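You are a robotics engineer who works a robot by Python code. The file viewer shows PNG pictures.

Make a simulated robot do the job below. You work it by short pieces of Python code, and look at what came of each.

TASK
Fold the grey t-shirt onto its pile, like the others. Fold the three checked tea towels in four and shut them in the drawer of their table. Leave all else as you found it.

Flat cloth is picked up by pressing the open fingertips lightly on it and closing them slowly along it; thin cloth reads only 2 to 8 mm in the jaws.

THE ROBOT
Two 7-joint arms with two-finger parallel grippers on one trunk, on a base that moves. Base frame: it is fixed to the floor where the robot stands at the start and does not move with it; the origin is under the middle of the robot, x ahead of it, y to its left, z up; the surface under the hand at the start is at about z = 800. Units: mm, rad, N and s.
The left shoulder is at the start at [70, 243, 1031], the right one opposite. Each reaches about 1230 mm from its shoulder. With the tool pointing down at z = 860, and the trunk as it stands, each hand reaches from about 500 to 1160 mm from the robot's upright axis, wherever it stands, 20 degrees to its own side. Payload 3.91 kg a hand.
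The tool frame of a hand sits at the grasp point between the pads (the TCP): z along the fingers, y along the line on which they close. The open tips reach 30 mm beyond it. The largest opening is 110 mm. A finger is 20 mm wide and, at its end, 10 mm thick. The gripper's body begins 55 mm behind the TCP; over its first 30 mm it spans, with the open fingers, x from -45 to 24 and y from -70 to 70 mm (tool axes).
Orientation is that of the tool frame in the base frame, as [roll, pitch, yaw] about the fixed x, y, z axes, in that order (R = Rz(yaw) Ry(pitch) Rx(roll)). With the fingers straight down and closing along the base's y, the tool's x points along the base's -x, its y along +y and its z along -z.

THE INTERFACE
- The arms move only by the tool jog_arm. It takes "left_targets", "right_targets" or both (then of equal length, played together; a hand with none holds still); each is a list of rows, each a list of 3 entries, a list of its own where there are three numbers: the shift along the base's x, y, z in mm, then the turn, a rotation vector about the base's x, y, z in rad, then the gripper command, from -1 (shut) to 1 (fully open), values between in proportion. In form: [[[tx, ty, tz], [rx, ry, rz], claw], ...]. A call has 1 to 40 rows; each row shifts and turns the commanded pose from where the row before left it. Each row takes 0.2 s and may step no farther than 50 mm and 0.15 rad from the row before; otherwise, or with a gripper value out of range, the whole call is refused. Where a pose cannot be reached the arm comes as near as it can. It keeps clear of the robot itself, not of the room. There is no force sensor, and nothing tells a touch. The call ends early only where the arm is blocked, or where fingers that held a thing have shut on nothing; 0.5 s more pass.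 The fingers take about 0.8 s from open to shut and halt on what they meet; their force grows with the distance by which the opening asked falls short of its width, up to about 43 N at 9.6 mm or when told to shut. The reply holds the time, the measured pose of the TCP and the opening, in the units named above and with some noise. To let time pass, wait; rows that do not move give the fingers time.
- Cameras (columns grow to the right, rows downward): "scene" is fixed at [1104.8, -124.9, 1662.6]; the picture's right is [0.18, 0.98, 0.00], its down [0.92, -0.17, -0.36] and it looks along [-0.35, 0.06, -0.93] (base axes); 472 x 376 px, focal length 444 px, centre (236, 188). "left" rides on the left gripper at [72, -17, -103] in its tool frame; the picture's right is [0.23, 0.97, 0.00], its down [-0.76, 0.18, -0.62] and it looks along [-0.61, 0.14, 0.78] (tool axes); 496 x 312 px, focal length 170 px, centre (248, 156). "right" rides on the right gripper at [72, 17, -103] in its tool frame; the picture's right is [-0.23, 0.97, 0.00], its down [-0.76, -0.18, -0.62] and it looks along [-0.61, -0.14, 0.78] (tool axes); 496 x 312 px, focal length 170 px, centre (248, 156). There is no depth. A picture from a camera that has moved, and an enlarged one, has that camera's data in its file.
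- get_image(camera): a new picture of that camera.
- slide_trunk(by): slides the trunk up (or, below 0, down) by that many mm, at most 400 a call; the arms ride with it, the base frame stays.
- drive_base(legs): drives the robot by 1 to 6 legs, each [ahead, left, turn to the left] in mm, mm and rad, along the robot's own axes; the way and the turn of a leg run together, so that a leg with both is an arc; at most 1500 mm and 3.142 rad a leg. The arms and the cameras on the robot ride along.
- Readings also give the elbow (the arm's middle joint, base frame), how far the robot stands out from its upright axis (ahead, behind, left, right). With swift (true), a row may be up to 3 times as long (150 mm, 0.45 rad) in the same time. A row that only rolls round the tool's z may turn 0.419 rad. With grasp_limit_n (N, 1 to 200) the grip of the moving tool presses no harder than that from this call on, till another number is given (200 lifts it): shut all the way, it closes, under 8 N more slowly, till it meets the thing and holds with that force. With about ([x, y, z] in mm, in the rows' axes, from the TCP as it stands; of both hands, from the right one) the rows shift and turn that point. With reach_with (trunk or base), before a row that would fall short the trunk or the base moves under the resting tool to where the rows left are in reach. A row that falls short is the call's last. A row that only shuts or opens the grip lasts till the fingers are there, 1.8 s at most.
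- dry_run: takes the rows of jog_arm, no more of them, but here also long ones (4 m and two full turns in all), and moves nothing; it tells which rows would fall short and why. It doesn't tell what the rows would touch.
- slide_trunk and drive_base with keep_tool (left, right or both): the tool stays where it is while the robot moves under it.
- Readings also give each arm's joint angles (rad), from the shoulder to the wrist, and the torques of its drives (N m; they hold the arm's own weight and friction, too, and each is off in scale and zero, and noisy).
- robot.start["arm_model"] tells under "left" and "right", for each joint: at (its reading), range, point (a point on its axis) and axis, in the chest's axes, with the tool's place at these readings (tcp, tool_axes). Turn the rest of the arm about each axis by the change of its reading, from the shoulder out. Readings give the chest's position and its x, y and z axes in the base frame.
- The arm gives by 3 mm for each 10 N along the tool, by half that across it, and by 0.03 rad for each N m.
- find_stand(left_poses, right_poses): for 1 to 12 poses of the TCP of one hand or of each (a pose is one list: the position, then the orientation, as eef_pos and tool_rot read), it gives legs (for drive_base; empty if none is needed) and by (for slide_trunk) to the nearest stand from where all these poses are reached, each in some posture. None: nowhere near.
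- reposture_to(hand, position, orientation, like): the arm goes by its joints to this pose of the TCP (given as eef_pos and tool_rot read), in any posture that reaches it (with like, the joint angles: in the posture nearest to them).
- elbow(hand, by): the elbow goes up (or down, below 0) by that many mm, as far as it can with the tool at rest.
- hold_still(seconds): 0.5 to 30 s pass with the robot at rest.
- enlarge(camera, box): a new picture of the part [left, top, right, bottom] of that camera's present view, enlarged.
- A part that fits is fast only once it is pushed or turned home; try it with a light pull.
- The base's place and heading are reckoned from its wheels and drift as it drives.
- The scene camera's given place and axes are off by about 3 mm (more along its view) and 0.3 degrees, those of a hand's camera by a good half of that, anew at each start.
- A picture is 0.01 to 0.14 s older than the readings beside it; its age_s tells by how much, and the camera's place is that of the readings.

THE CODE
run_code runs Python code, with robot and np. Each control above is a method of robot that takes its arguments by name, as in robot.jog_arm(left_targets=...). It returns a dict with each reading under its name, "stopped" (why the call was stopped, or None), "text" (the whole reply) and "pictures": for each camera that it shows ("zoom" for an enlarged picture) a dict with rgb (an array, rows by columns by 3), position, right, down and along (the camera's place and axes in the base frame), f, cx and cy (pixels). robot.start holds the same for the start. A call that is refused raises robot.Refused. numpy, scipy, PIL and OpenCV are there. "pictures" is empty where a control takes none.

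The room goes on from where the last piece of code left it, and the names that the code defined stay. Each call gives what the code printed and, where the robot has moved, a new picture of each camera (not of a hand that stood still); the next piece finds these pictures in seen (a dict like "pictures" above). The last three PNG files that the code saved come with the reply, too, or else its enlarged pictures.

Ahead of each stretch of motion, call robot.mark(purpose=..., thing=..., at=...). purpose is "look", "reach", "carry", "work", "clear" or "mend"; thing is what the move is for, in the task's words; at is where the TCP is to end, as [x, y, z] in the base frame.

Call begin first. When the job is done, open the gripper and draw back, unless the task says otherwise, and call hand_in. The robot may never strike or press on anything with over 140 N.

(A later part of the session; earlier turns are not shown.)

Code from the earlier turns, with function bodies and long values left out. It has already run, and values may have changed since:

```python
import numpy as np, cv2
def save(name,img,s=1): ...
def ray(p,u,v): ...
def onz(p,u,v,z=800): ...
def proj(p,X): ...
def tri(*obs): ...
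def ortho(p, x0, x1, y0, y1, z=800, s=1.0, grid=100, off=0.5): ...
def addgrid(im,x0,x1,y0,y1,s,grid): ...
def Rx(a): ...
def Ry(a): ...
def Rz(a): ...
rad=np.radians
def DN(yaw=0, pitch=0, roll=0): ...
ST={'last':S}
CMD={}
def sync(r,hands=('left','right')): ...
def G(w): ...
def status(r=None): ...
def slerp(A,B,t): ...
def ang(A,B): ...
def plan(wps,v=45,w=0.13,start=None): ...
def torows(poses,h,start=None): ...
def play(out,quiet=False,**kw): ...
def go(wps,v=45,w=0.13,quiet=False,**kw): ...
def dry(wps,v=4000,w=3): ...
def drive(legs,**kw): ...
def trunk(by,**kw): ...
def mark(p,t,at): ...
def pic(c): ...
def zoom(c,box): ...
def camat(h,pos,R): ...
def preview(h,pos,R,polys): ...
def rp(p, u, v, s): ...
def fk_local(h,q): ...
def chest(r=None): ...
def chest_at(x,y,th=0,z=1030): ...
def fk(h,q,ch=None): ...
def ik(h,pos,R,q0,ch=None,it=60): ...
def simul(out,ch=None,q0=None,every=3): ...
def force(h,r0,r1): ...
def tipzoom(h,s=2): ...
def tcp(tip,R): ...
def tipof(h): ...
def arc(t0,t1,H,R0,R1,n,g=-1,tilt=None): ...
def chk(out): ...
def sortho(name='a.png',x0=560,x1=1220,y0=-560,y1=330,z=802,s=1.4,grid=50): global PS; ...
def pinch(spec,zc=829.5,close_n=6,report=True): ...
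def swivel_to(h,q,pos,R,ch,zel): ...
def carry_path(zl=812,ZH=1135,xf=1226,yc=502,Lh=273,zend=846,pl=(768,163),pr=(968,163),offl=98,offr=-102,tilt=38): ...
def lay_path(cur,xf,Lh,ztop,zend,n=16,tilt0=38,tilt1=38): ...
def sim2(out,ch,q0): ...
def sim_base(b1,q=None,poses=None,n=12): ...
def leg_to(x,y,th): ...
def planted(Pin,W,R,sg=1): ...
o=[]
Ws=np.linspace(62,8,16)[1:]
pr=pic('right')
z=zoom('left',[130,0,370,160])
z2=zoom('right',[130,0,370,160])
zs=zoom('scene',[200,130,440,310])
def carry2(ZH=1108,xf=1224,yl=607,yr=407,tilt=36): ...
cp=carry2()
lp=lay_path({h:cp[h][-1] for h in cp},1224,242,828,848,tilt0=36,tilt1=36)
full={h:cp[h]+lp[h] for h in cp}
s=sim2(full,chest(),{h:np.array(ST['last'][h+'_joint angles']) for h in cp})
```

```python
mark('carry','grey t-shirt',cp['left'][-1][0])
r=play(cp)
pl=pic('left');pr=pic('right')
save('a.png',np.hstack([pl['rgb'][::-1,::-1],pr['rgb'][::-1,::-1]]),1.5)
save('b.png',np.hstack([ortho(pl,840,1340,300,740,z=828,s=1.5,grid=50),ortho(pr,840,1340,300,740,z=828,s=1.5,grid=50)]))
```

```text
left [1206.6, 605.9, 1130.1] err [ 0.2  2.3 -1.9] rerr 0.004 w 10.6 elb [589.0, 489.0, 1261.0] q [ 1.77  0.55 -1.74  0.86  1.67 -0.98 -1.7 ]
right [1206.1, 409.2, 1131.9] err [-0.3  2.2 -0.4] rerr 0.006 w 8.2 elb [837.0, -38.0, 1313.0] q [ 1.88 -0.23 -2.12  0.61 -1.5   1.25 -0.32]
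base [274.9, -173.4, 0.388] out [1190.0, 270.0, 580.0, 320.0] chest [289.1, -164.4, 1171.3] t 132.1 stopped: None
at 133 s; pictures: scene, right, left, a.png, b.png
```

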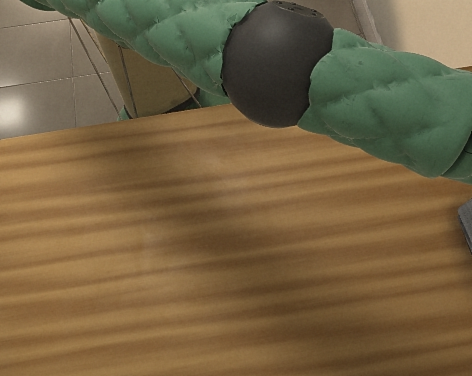

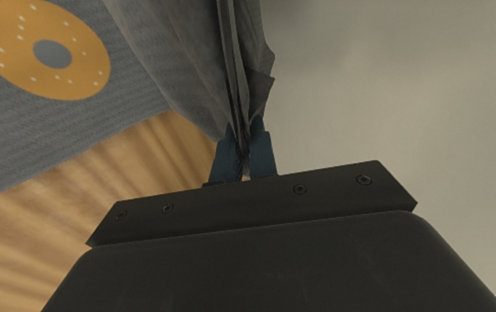

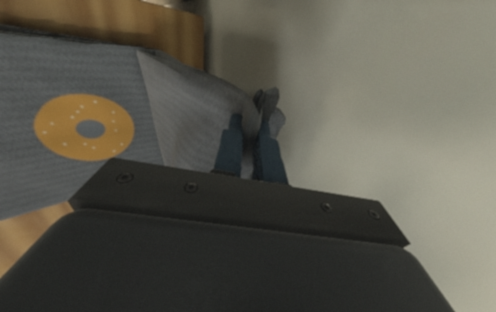

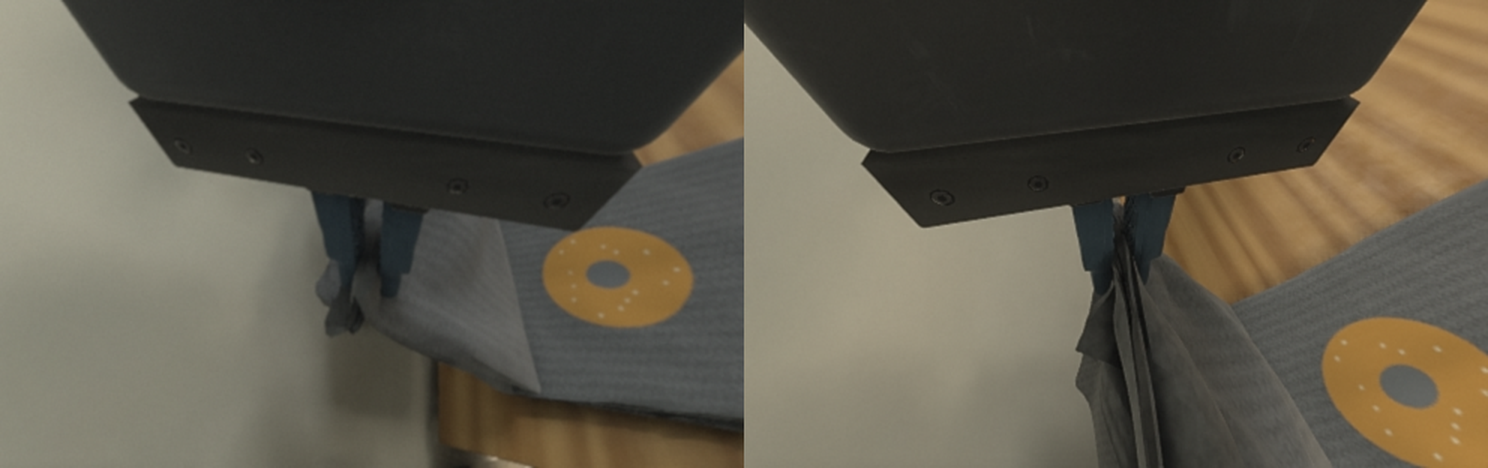

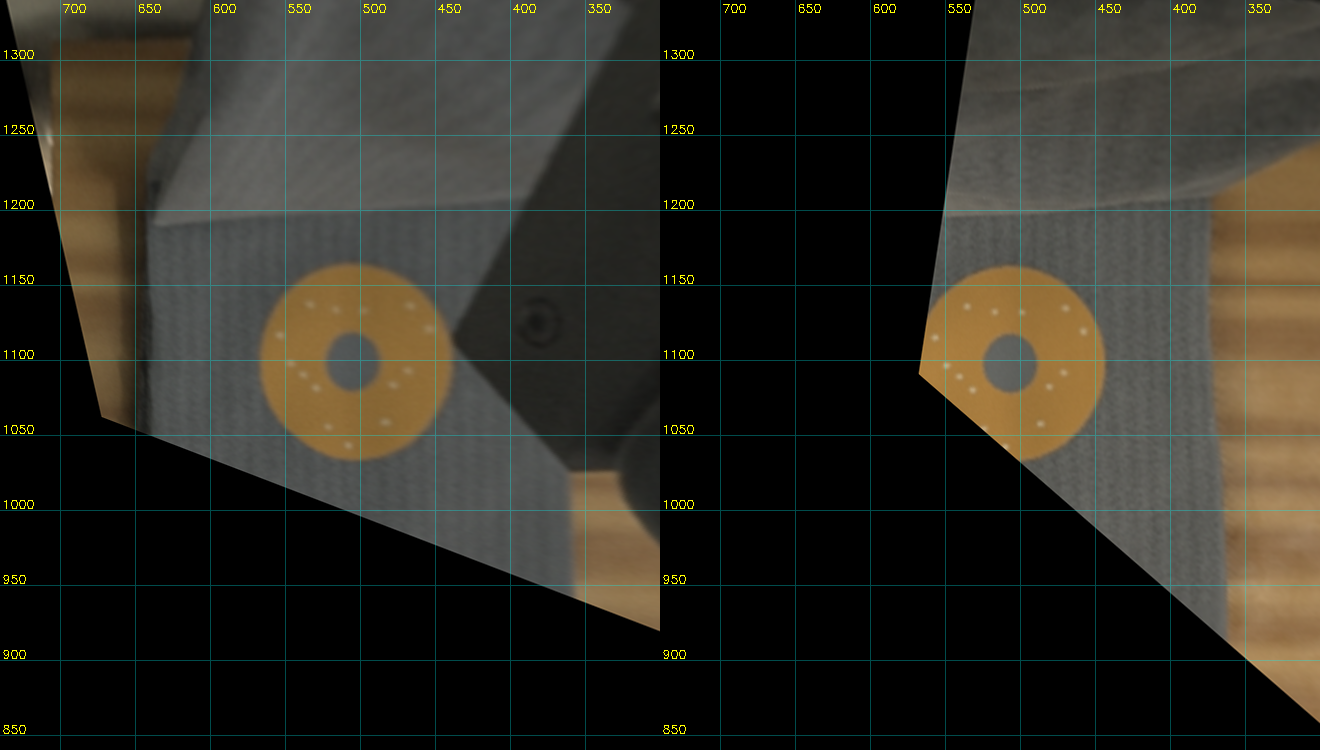

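```python
def lay2(x0,xe,zt,zend,dy,n=16,bulge=22,dtilt=4):
    o={'left':[],'right':[]}
    for h in o:
        t0=tipof(h);R0=CMD[h][1];R1=Ry(-rad(dtilt))@R0
        if h=='left': R1=Rx(-rad(3))@R1
        for s in (.35,.7,1): o[h].append([tcp([t0[0]+(x0-t0[0])*min(1,s*1.3),t0[1]+dy*s,t0[2]+(zt+14-t0[2])*s],R0),R0,-1])
        o[h].append([tcp([x0,t0[1]+dy,zt],R0),R0,-1])
        for i in range(1,n+1):
            s=i/n;R=slerp(R0,R1,s)
            o[h].append([tcp([x0+(xe-x0)*s,t0[1]+dy,zt+(zend-zt)*s+bulge*np.sin(np.pi*s)],R),R,-1])
    return o
lp=lay2(1244,977,1066,850,-4);chk(lp)
s=sim2(lp,chest(),{h:np.array(ST['last'][h+'_joint angles']) for h in lp});print(s['left'][0][:,1].max(),s['left'][2],s['right'][2])
d=dry(lp)
if 'every row' in d['text']:
    mark('carry','grey t-shirt',lp['left'][-1][0])
    r=play(lp)
    pl=pic('left');pr=pic('right')
    save('a.png',np.hstack([pl['rgb'][::-1,::-1],pr['rgb'][::-1,::-1]]),1.5)
    save('b.png',np.hstack([ortho(pl,840,1340,300,740,z=838,s=1.5,grid=50),ortho(pr,840,1340,300,740,z=838,s=1.5,grid=50)]))
```

```text
left 20 max step 24.5 0.005
right 20 max step 24.5 0.004
614.7807482502541 0.0003619772287815453 0.0004073973543191576
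every row is in reach
left [957.8, 602.2, 876.5] err [0.1 1.4 3.6] rerr 0.021 w 11.2 elb [347.0, 610.0, 1170.0] q [ 1.6   1.06 -1.88  1.6   1.27 -0.59 -1.27]
right [957.3, 404.2, 875.1] err [-0.4  1.2  2.1] rerr 0.013 w 8.6 elb [865.0, -52.0, 1248.0] q [ 1.75 -0.19 -2.11  1.3  -1.94  1.31  0.45]
base [275.0, -173.3, 0.388] out [960.0, 270.0, 790.0, 320.0] chest [284.3, -164.7, 1171.6] t 138.0 stopped: None
at 139 s; pictures: scene, right, left, a.png, b.png
```

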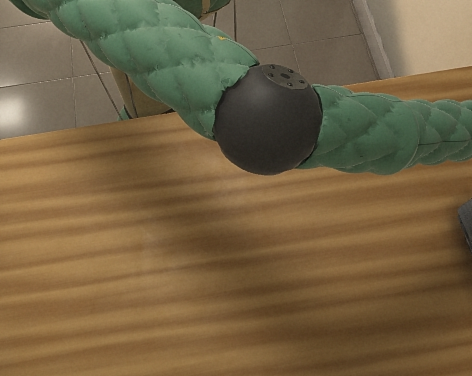

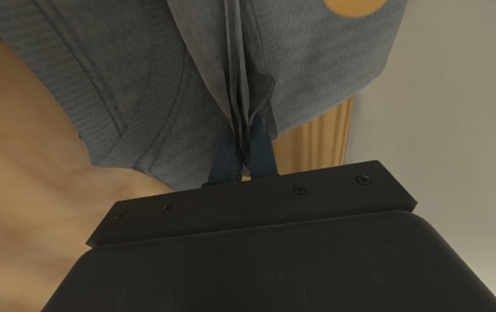

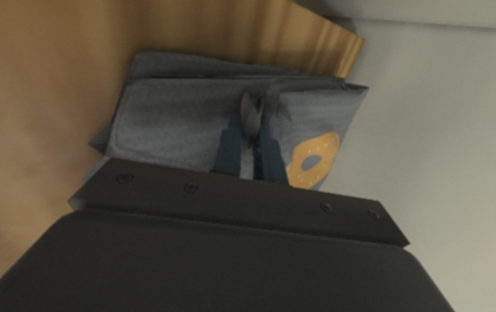

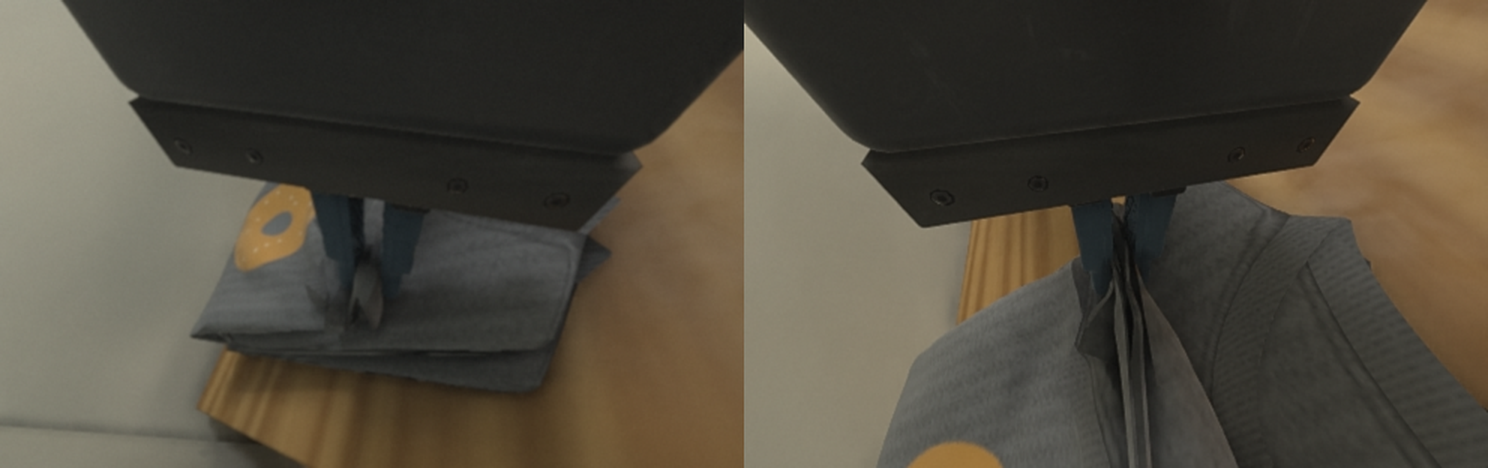

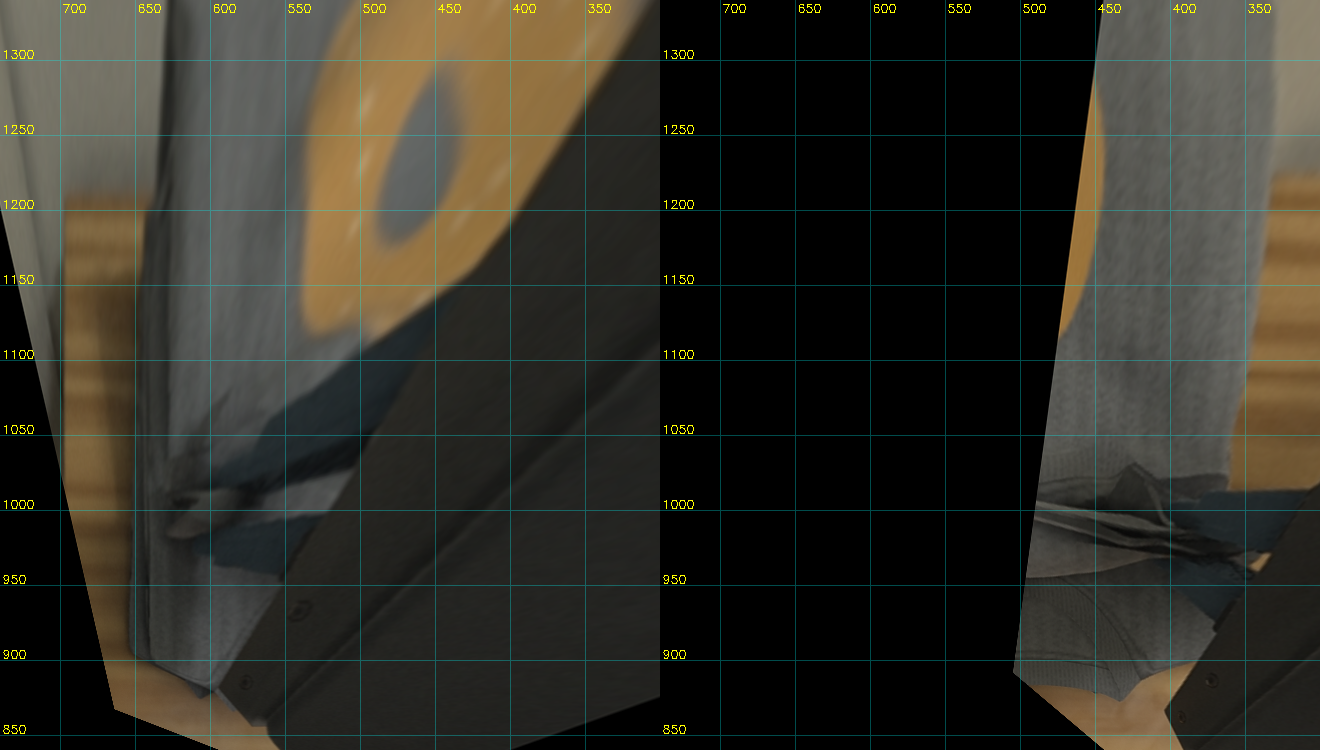

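```python
RLa=Rx(rad(5))@Ry(-rad(14))@DN(-90);RRa=Ry(-rad(14))@DN(-90)
wp=[dict(left=(tcp([974,603,860],RLa),RLa,0),right=(tcp([974,403,860],RRa),RRa,0),n=4),
    dict(left=(tcp([964,603,860],RLa),None,36),right=(tcp([964,403,860],RRa),None,36),n=3),dict(left=(),right=(),n=1),
    dict(left=(tcp([885,603,858],RLa),),right=(tcp([885,403,858],RRa),),n=7),
    dict(left=([880,595,930],),right=([875,395,930],),n=2),
    dict(left=([920,520,1060],DN(-70,0,8)),right=([860,200,1030],DN(-20,0,0)))]
out=plan(wp)
s=sim2(out,chest(),{h:np.array(ST['last'][h+'_joint angles']) for h in out});print(s['left'][0][:,1].round(),s['left'][2],s['right'][2])
```

```text
[610. 605. 598. 591. 592. 593. 594. 594. 598. 601. 604. 607. 610. 612.
 615. 615. 615. 613. 612. 610. 608. 606. 604. 601. 599. 596. 593.] 0.0007729576169623209 0.0004282699409958443
at 139 s; pictures: none, as the robot has not moved
```

```python
wp[-1]=dict(left=([960,500,1080],DN(-10,5,0)),right=([850,180,1020],DN(40,15,0)))
out=plan(wp)
s=sim2(out,chest(),{h:np.array(ST['last'][h+'_joint angles']) for h in out});print(s['left'][0][:,1].max(),s['left'][2],s['right'][2])
assert s['left'][0][:,1].max()<625
mark('clear','grey t-shirt',[960,500,1080])
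r=play(out)
pl=pic('left');pr=pic('right')
save('a.png',np.hstack([pl['rgb'][::-1,::-1],pr['rgb'][::-1,::-1]]),1.5)
save('b.png',np.hstack([ortho(pl,820,1300,300,740,z=850,s=1.5,grid=50),ortho(pr,820,1300,300,740,z=850,s=1.5,grid=50)]))
```

```text
614.7426817379344 0.0005987326792899284 0.0009975311354063763
left [959.2, 501.4, 1078.7] err [-0.8  1.4 -1.3] rerr 0.004 w 35.8 elb [436.0, 571.0, 1290.0] q [ 1.92  0.86 -1.89  1.51  1.79 -1.43  0.05]
right [849.5, 181.6, 1020.4] err [-0.5  1.6  0.4] rerr 0.004 w 36.5 elb [947.0, -319.0, 1338.0] q [ 1.92  0.34 -1.86  1.98 -1.61  1.22 -1.8 ]
base [274.9, -173.3, 0.388] out [940.0, 270.0, 720.0, 470.0] chest [286.9, -167.6, 1170.5] t 147.4 stopped: None
at 147 s; pictures: scene, right, left, a.png, b.png
```

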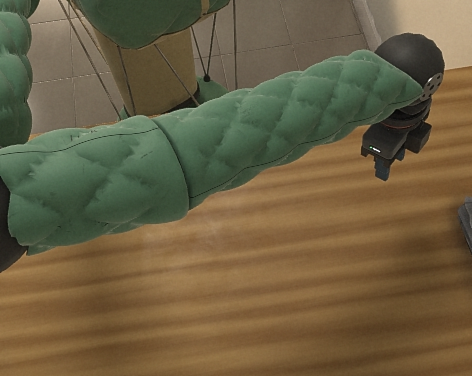

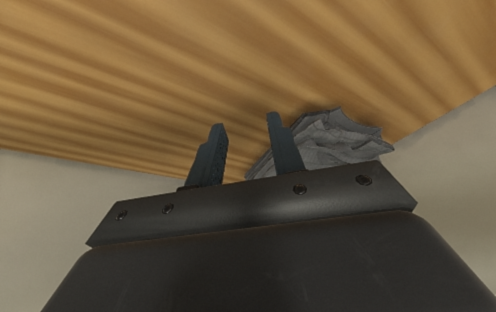

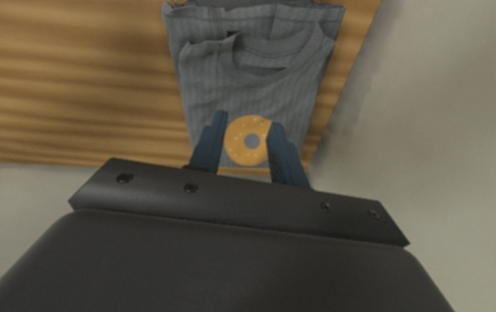

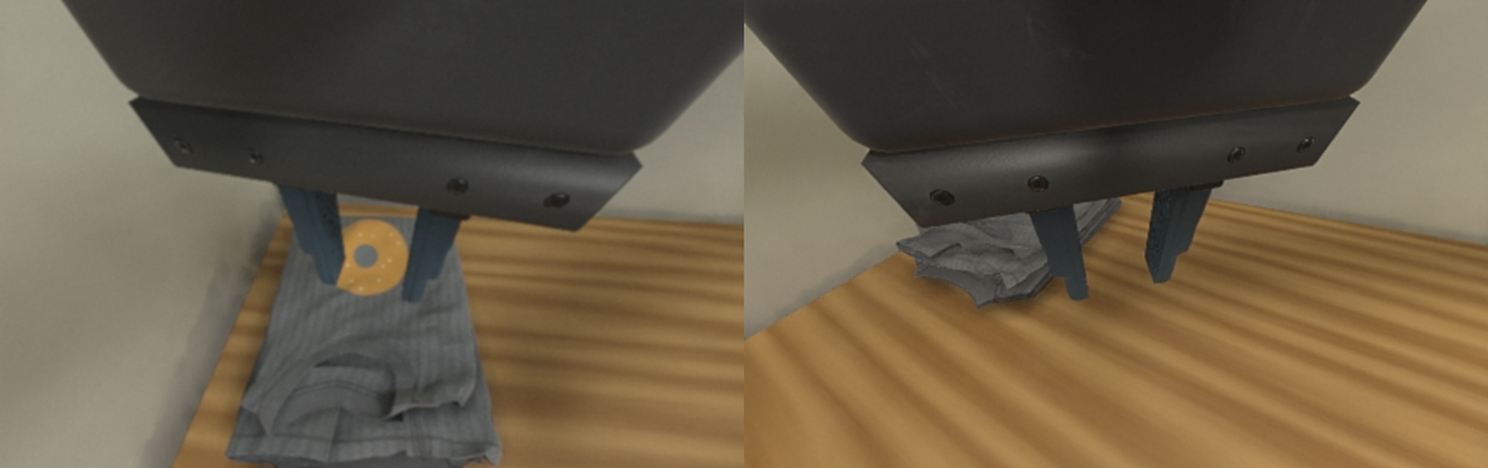

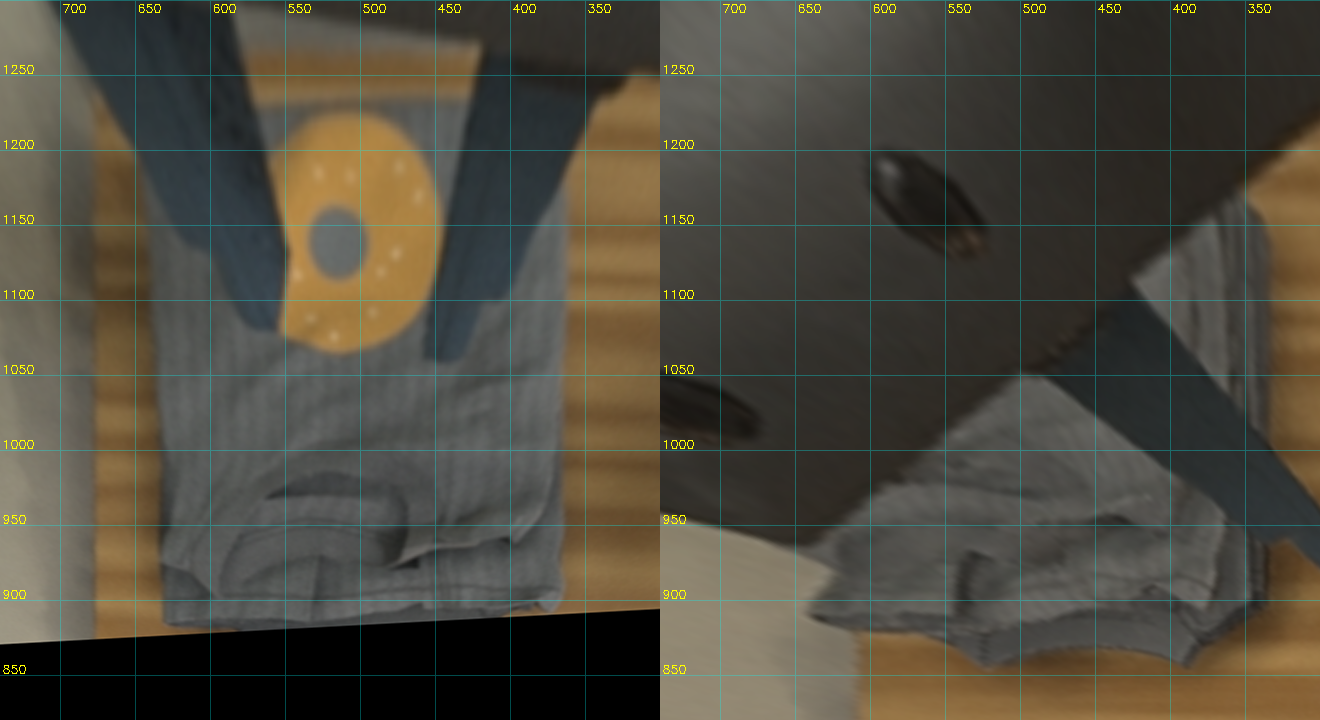

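```python
def bright(im,m=150): return im.astype(float).clip(0,m)*255/m
zl=zoom('left',[155,0,355,110]);save('a.png',bright(zl['rgb'][::-1,::-1]),2.5)
zr=zoom('right',[270,95,410,180]);save('b.png',bright(zr['rgb'][::-1,::-1]),2.5)
zl2=zoom('left',[170,90,330,180]);save('c.png',bright(zl2['rgb'][::-1,::-1],190),2)
```

```text
at 147 s; pictures: a.png, b.png, c.png
```

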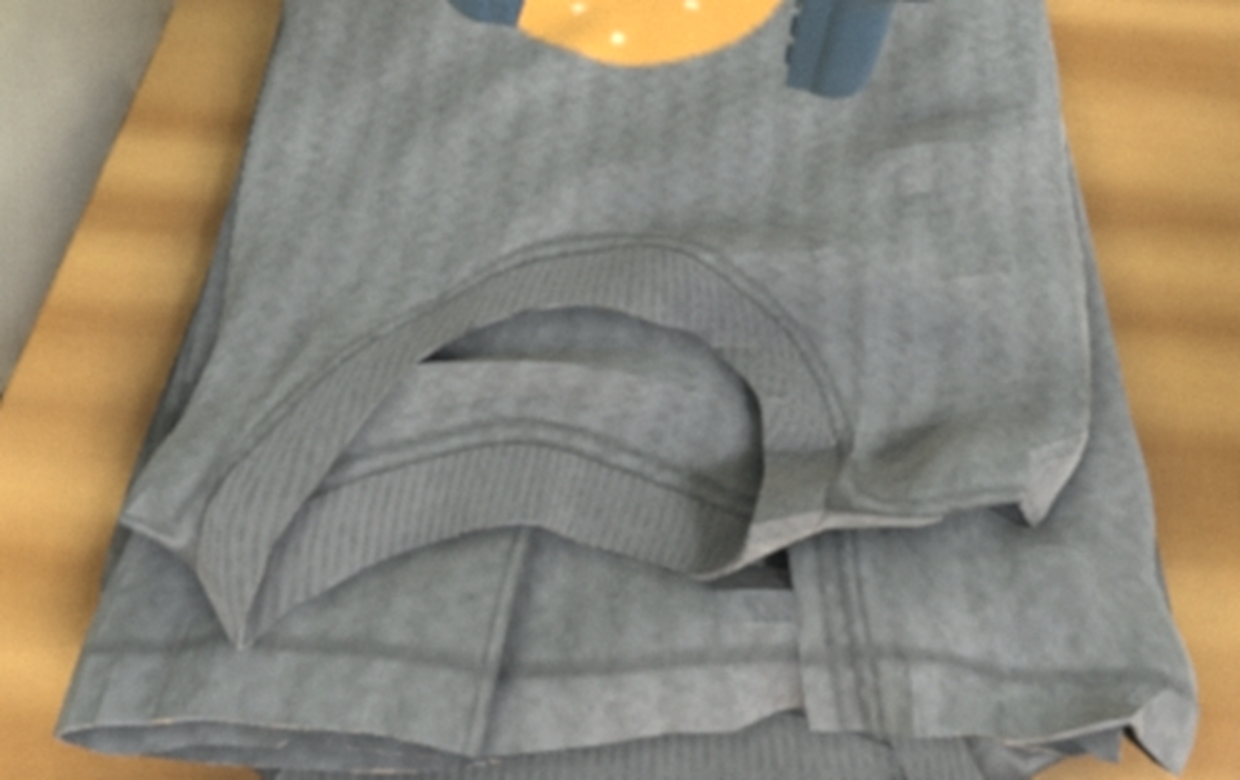

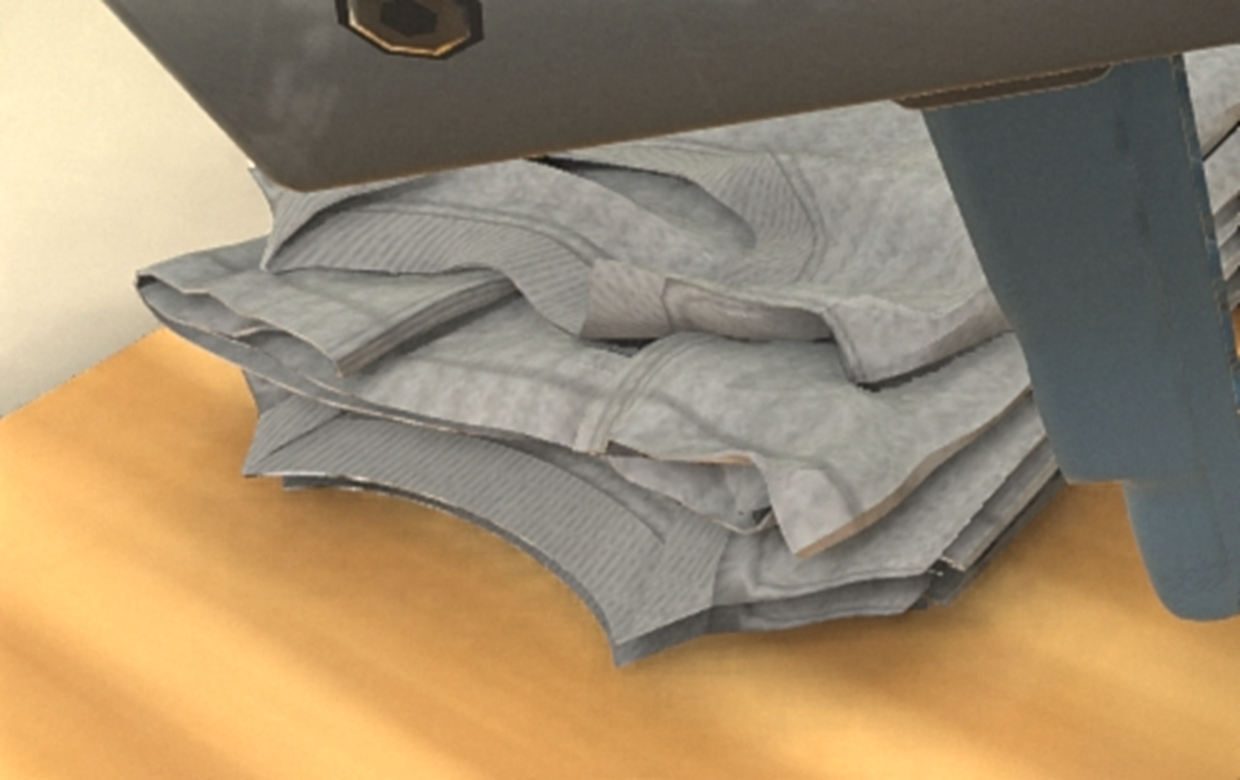

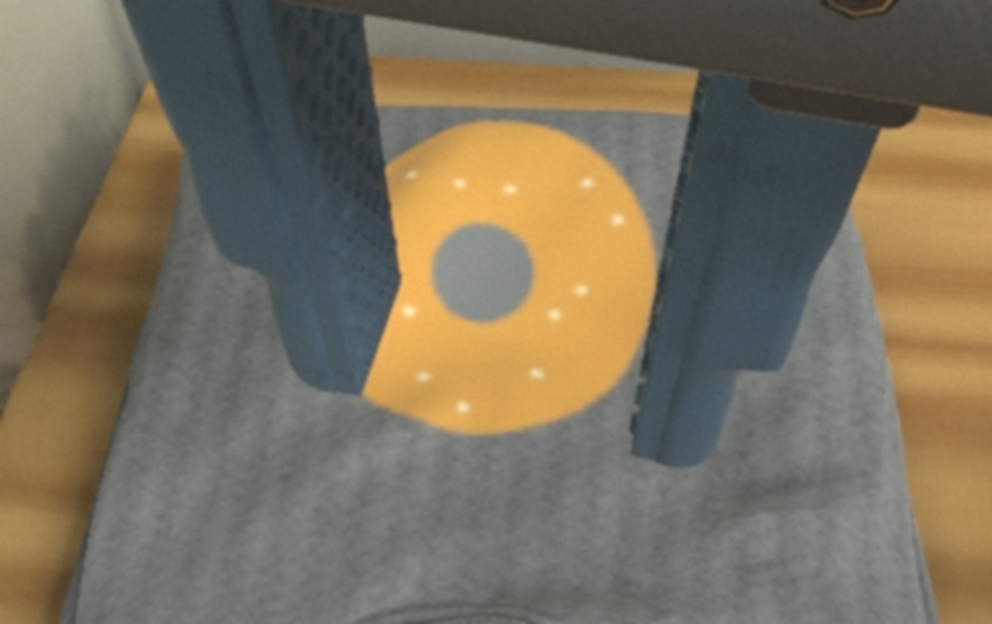

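```python
def pnp(p,obj,img):
    K=np.array([[p['f'],0,p['cx']],[0,p['f'],p['cy']],[0,0,1.]])
    obj=np.array(obj,float);o=np.c_[obj-obj.mean(0),np.zeros(len(obj))]
    n,rv,tv,e=cv2.solvePnPGeneric(o,np.array(img,float),K,None,flags=cv2.SOLVEPNP_IPPE)
    C=np.array([p['right'],p['down'],p['along']]).T
    for r_,t_,e_ in zip(rv,tv,e):
        R=C@cv2.Rodrigues(r_)[0];X=o@R.T+C@t_.ravel()+p['position'];print('err',e_.round(2),'normal',R[:,2].round(2));print(X.round())
obj=[(1137,533),(1133,516),(1132,497.5),(1136,466.5),(1121,454),(1093,468.5),(1083,478),(1058,483),(1055,521),(1043,508),(1081,529),(1099,505)]
img=[(410,175),(460,183),(510,189),(587,183),(618,219),(581,290),(555,314),(537,373),(423,377),(463,407),(409,311),(483,272)]
pnp(zl2,obj,[rp(zl2,u,v,2)[1:] for u,v in img])
for nm,a,b in [('collar tip L',(240,648),(266,268)),('hem L',(57,738),(137,275)),('flap edge L',(478,755),(340,372)),('flap edge R',(808,730),(577,450)),('hem R',(1183,770),(802,556)),('shoulder R',(1033,526),(862,385)),('collar base R',(825,515),(668,282)),('collar tip R',(703,577),(584,336))]:
    print(nm,*[np.round(x,1) for x in tri(rp(zl,*a,2.5),rp(zr,*b,2.5))])
for nm,b in [('pile tip R',(617,645)),('pile tip L',(245,472)),('pile sh',(930,572))]: print(nm,onz(*rp(zr,*b,2.5),z=824).round())
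```

```text
err [1.57] normal [-0.2   0.05  0.98]
[[1157.  542.  882.]
 [1153.  525.  882.]
 [1152.  507.  882.]
 [1155.  476.  885.]
 [1140.  463.  882.]
 [1113.  478.  876.]
 [1103.  487.  873.]
 [1079.  492.  868.]
 [1077.  530.  866.]
 [1065.  517.  864.]
 [1102.  538.  871.]
 [1119.  514.  875.]]
err [2.04] normal [-0.91 -0.08  0.41]
[[1129.  541.  913.]
 [1129.  524.  908.]
 [1130.  506.  906.]
 [1133.  475.  908.]
 [1128.  463.  894.]
 [1116.  478.  869.]
 [1111.  488.  861.]
 [1100.  493.  838.]
 [1097.  531.  837.]
 [1093.  518.  826.]
 [1107.  538.  861.]
 [1116.  514.  877.]]
collar tip L [901.6 591.4 858.4] [0.6 0.6]
hem L [884.3 627.1 857.2] [1.1 1.1]
flap edge L [885.6 533.2 853.8] [0. 0.]
flap edge R [895.1 457.1 847.1] [0.8 0.8]
hem R [891.6 372.6 852.5] [0.1 0.1]
shoulder R [937.1 398.7 855.1] [0.4 0.4]
collar base R [933.  454.7 873.3] [0.3 0.3]
collar tip R [921.5 483.1 854.7] [0.2 0.2]
pile tip R [868. 420. 824.]
pile tip L [864. 565. 824.]
pile sh [916. 367. 824.]
at 147 s; pictures: none, as the robot has not moved
```

```python
RLb=DN(0,0,6);RRb=DN(0,0,0)
wp=[dict(left=(tcp([952,603,900],RLb),RLb,26),right=(tcp([960,422,910],RRb),RRb,30)),dict(left=(tcp([952,603,845],RLb),),right=(tcp([960,422,845],RRb),),v=15)]
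out=plan(wp+[dict(left=(tcp([912,603,845],RLb),),right=(tcp([918,422,845],RRb),))])
s=sim2(out,chest(),{h:np.array(ST['last'][h+'_joint angles']) for h in out});print(s['left'][0][:,1].round(),s['left'][2],s['right'][2])
d=dry(out)
```

```text
[573. 574. 575. 575. 575. 575. 574. 574. 574. 574. 573. 573. 588.] 0.00025152719234496405 0.0003593437243756798
every row is in reach
at 147 s; pictures: scene
```

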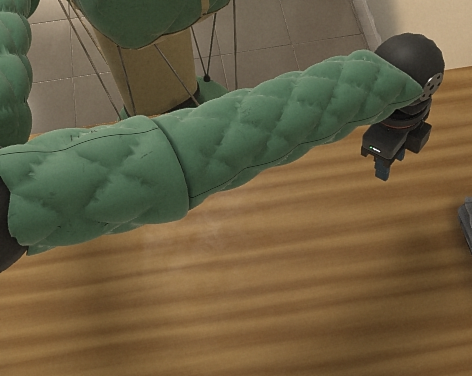

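```python
mark('work','grey t-shirt',[915,603,875])
r0=go(wp[:1],quiet=True)
r1=go(wp[1:])
for h in CMD: print(h,force(h,r0,r1))
pa=(pic('left'),pic('right'))
r=go([dict(left=(tcp([937,603,845],RLb),),right=(tcp([945,422,845],RRb),),n=3)])
pb=(pic('left'),pic('right'))
save('a.png',bright(np.vstack([np.hstack([ortho(p[0],840,1040,500,680,z=848,s=3,grid=20),ortho(p[1],840,1040,340,520,z=848,s=3,grid=20)]) for p in (pa,pb)]),190))
```

```text
left [950.5, 601.1, 879.0] err [-1.5  1.2  4.2] rerr 0.000 w 25.6 elb [462.0, 572.0, 1219.0] q [ 1.74  0.83 -2.04  1.35  1.65 -1.28  0.11]
right [959.1, 423.8, 877.7] err [-0.9  1.8  2.7] rerr 0.006 w 30.4 elb [883.0, -69.0, 1186.0] q [ 1.62 -0.14 -1.88  1.01 -1.37  1.32 -1.63]
base [274.9, -173.3, 0.388] out [970.0, 270.0, 720.0, 310.0] chest [285.1, -165.6, 1167.5] t 151.9 stopped: None
left [-1.4  1.4 11.2]
right [ 1.2 -0.8  7.1]
left [939.0, 600.8, 878.1] err [2.  0.9 3.3] rerr 0.010 w 25.9 elb [448.0, 578.0, 1218.0] q [ 1.75  0.86 -2.03  1.39  1.63 -1.27  0.12]
right [946.2, 423.1, 877.4] err [1.2 1.1 2.4] rerr 0.012 w 30.4 elb [884.0, -71.0, 1189.0] q [ 1.63 -0.13 -1.88  1.05 -1.37  1.32 -1.6 ]
base [275.0, -173.4, 0.388] out [960.0, 270.0, 730.0, 310.0] chest [286.1, -165.5, 1167.1] t 153.4 stopped: None
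at 154 s; pictures: scene, right, left, a.png
```

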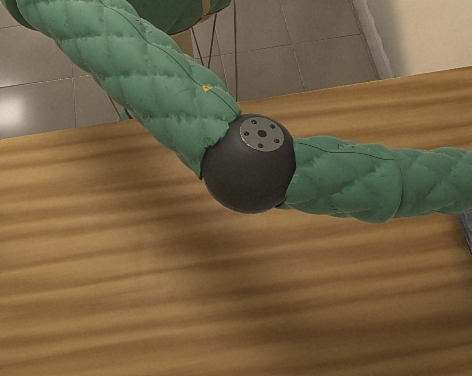

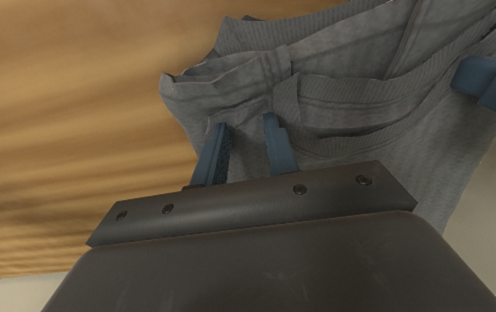

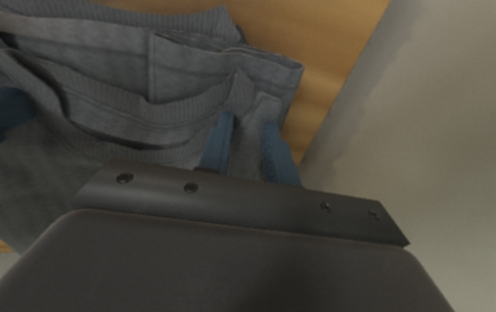

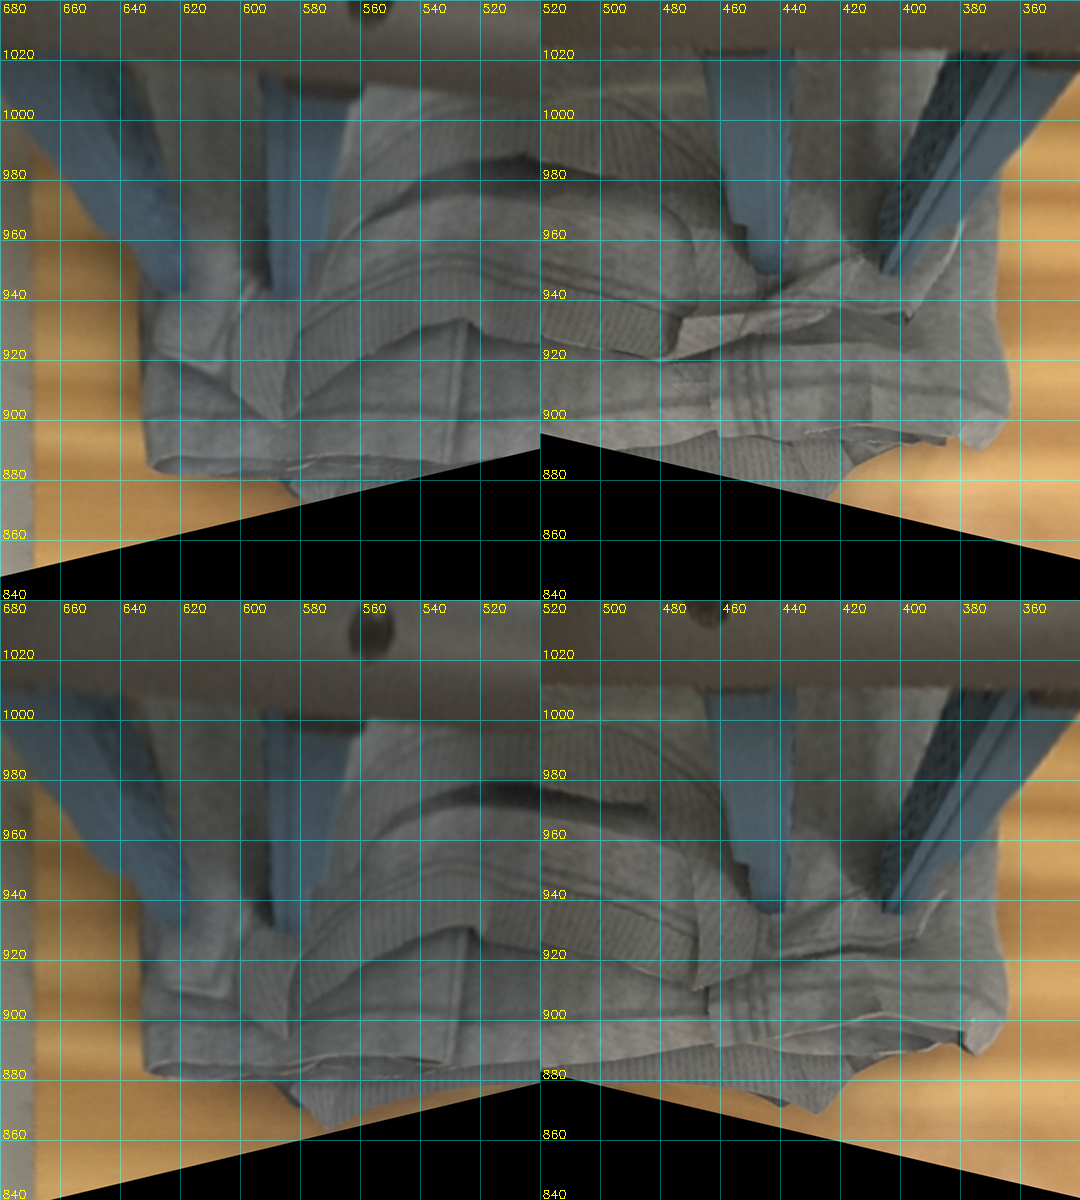

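```python
mark('work','grey t-shirt',[915,603,877])
r=go([dict(left=(tcp([915,604,846.5],RLb),),right=(tcp([913,415,846],RRb),),n=7)])
pb=(pic('left'),pic('right'))
save('a.png',bright(np.hstack([ortho(pb[0],840,1040,500,680,z=848,s=3,grid=20),ortho(pb[1],840,1040,340,520,z=848,s=3,grid=20)]),190))
```

```text
left [916.1, 601.6, 877.9] err [1.1 0.7 1.6] rerr 0.007 w 25.9 elb [426.0, 586.0, 1220.0] q [ 1.76  0.9  -2.03  1.45  1.61 -1.27  0.14]
right [912.7, 416.7, 877.1] err [-0.3  1.7  1.1] rerr 0.011 w 30.4 elb [888.0, -78.0, 1200.0] q [ 1.65 -0.12 -1.89  1.15 -1.38  1.3  -1.52]
base [274.9, -173.4, 0.388] out [940.0, 270.0, 740.0, 310.0] chest [286.2, -165.1, 1169.1] t 156.0 stopped: None
at 157 s; pictures: scene, right, left, a.png
```

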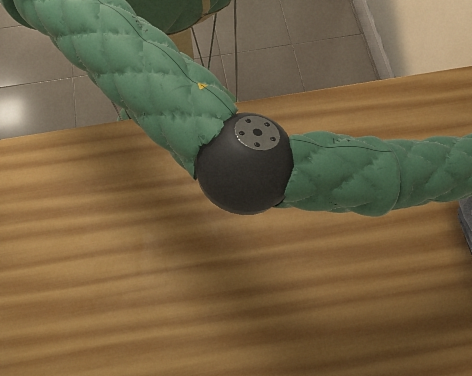

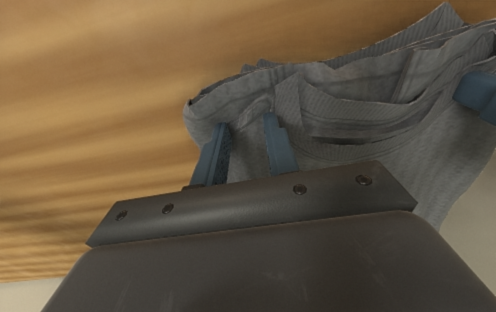

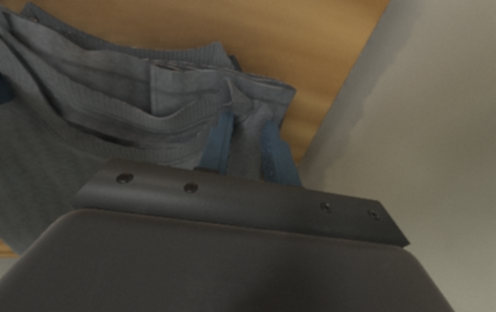

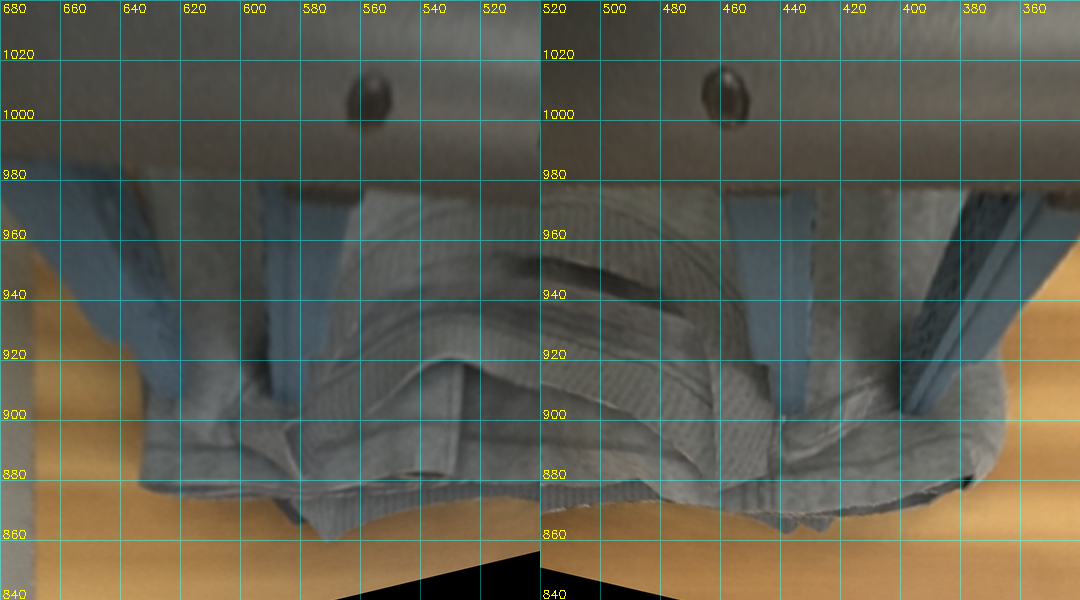

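```python
mark('clear','grey t-shirt',[930,490,1100])
wp=[dict(left=([915,600,920],),right=([913,412,920],),v=22),dict(left=([930,490,1110],DN(-8,8,0),100),right=([900,150,1020],DN(55,25,0),100))]
out=plan(wp)
s=sim2(out,chest(),{h:np.array(ST['last'][h+'_joint angles']) for h in out});print(s['left'][0][:,1].max(),s['left'][2],s['right'][2])
assert s['left'][0][:,1].max()<625
r=play(out)
zl=zoom('left',[150,0,360,170]);save('a.png',bright(zl['rgb'][::-1,::-1],190),2.5)
pr=pic('right');uv,_=proj(pr,np.array([[860,360,800],[1230,360,800],[1230,640,890],[860,640,860]],float));print(uv)
b=[uv[:,0].min()-8,uv[:,1].min()-8,uv[:,0].max()+8,uv[:,1].max()+8]
zr=zoom('right',b);save('b.png',bright(zr['rgb'][::-1,::-1],190),2.5)
save('c.png',bright(ortho(zl,820,1300,320,700,z=856,s=2,grid=50),190))
```

```text
591.0426719369065 0.0005360152260265497 0.0007645932471172294
left [930.2, 490.4, 1109.6] err [ 0.2  0.4 -0.4] rerr 0.006 w 100.2 elb [402.0, 581.0, 1298.0] q [ 1.96  0.92 -1.88  1.61  1.78 -1.43  0.13]
right [899.9, 150.7, 1019.9] err [-0.1  0.7 -0.1] rerr 0.005 w 100.5 elb [952.0, -394.0, 1329.0] q [ 1.92  0.48 -1.9   2.04 -1.76  1.04 -2.07]
base [274.9, -173.4, 0.388] out [900.0, 270.0, 740.0, 540.0] chest [286.5, -167.8, 1170.3] t 160.4 stopped: None
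[[327.5133555   73.14378292]
 [219.48713733 150.22484735]
 [276.2789668  187.43027534]
 [375.39850087 141.68171383]]
at 160 s; pictures: scene, right, left, a.png, b.png, c.png
```

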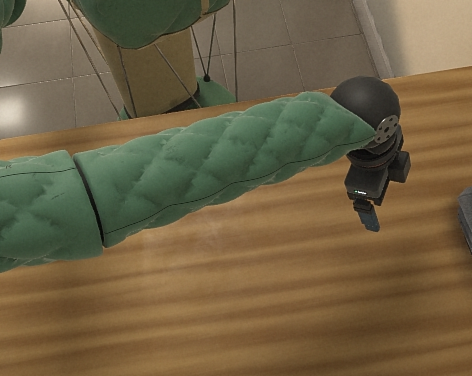

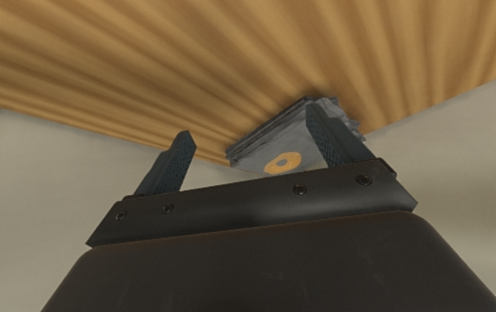

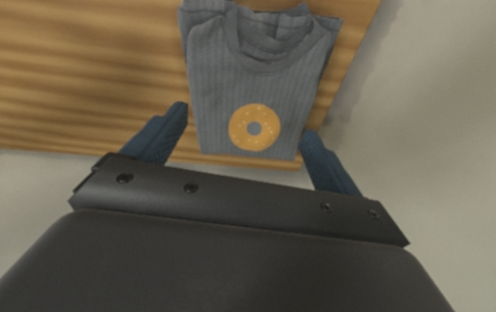

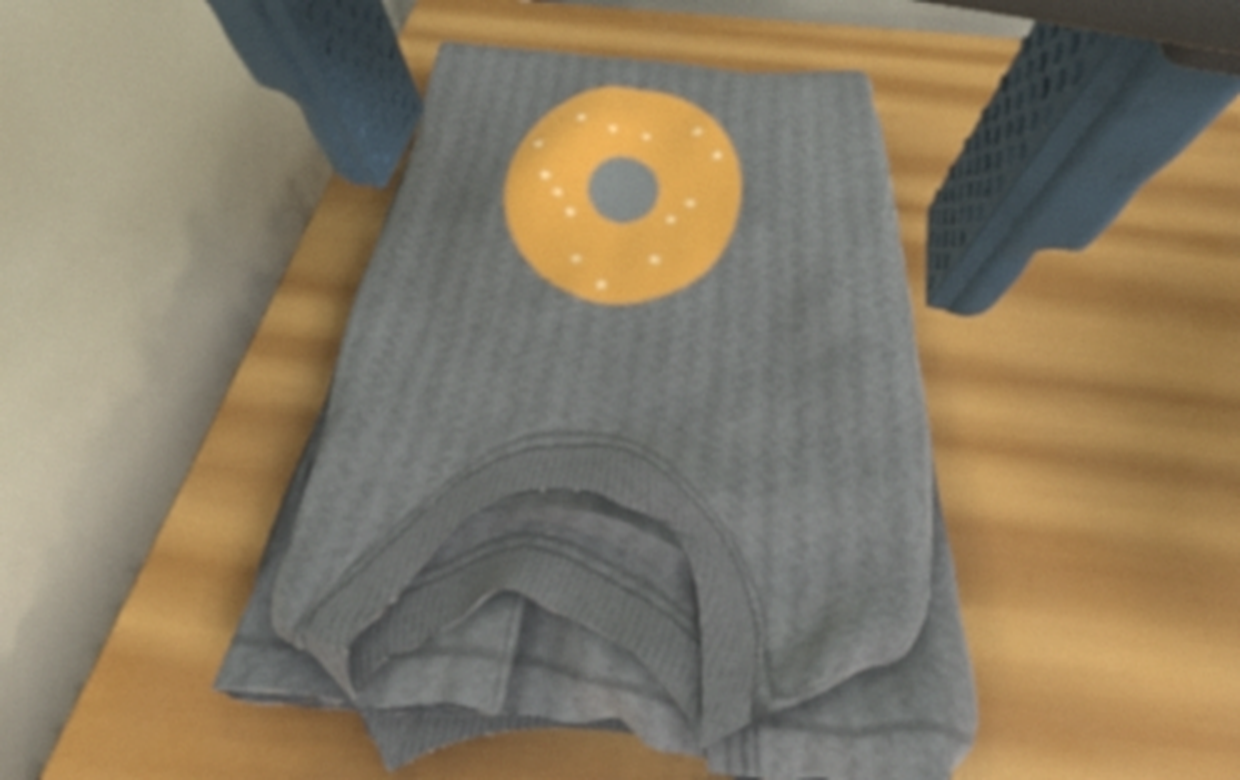

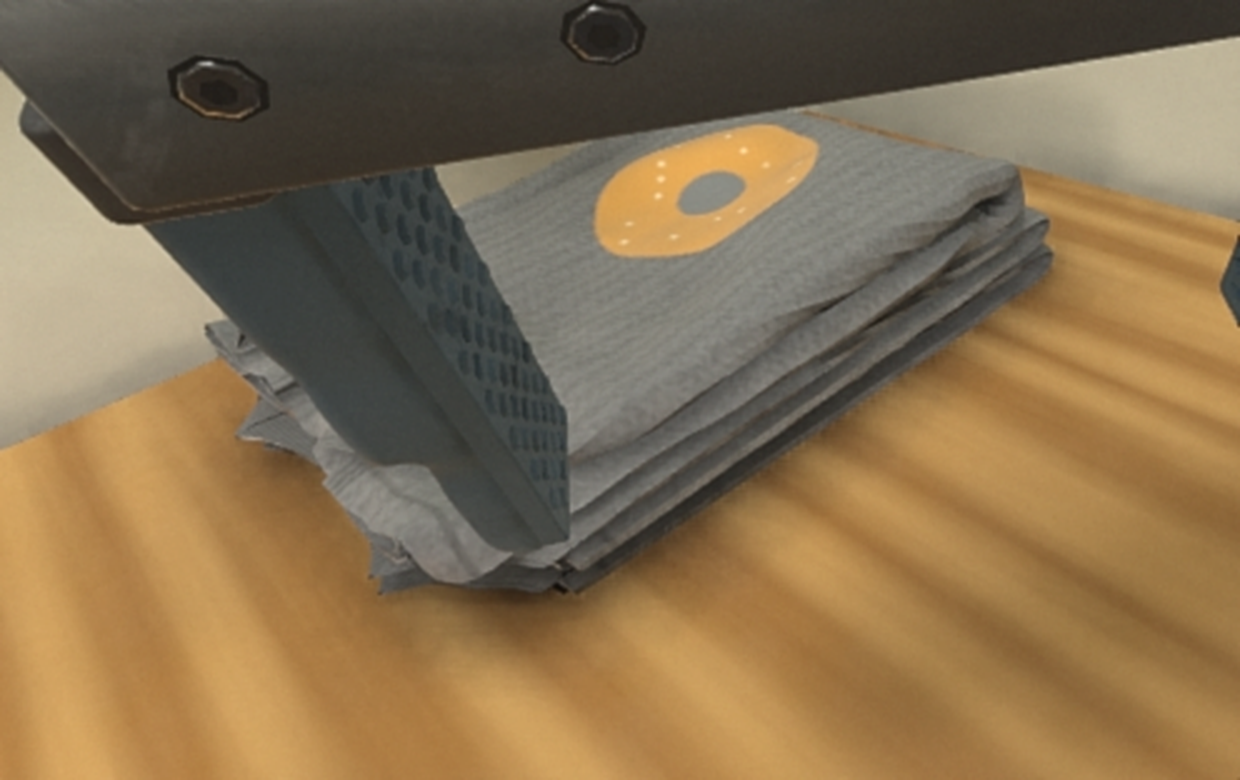

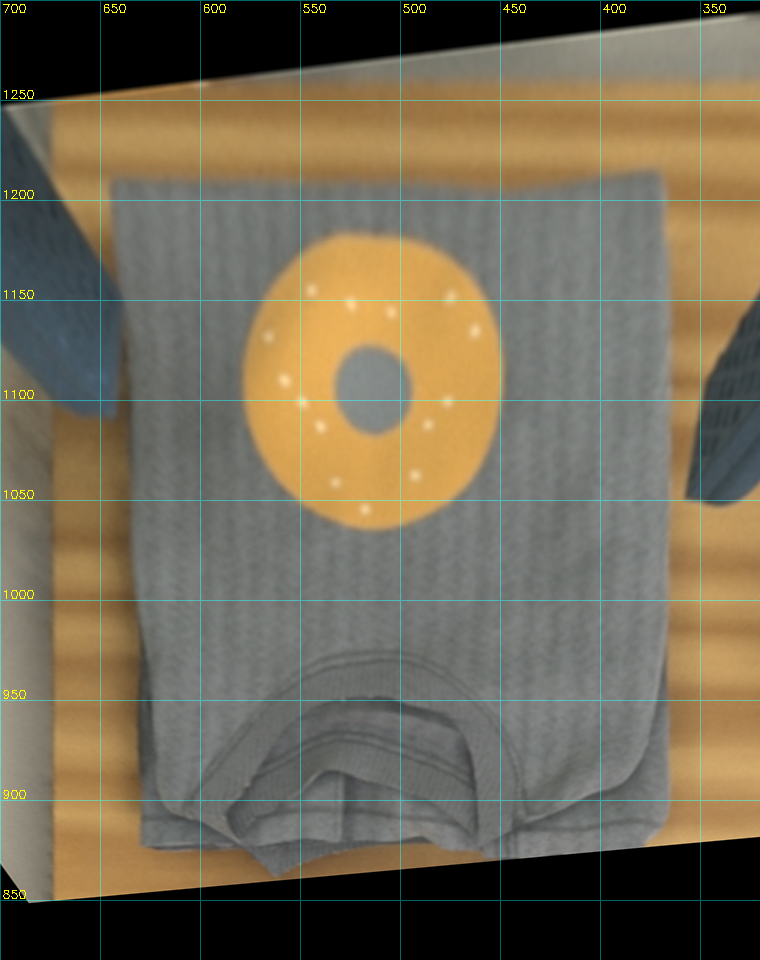

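```python
for nm,a,b in [('donut',(623,189),(712,193)),('dot',(601,285),(625,242)),('dot far',(646,137),(744,151)),('far R corner',(866,73),(1015,166))]:
    print(nm,*[np.round(x,1) for x in tri(rp(zl,*a,2.5),rp(zr,*b,2.5))])
for nm,b in [('pile2 far corner',(1046,218)),('pile1 far corner',(1052,255))]:
    o,d=ray(*rp(zr,*b,2.5));print(nm,(o+d*(368-o[1])/d[1]).round())
```

```text
donut [1101.  513.  861.] [0. 0.]
dot [1046.6  517.7  853.7] [0.1 0.1]
dot far [1120.6  503.1  881.4] [0.9 0.9]
far R corner [1193.9  375.3  873.2] [0.8 0.8]
pile2 far corner [1207.  368.  839.]
pile1 far corner [1211.  368.  815.]
at 160 s; pictures: none, as the robot has not moved
```

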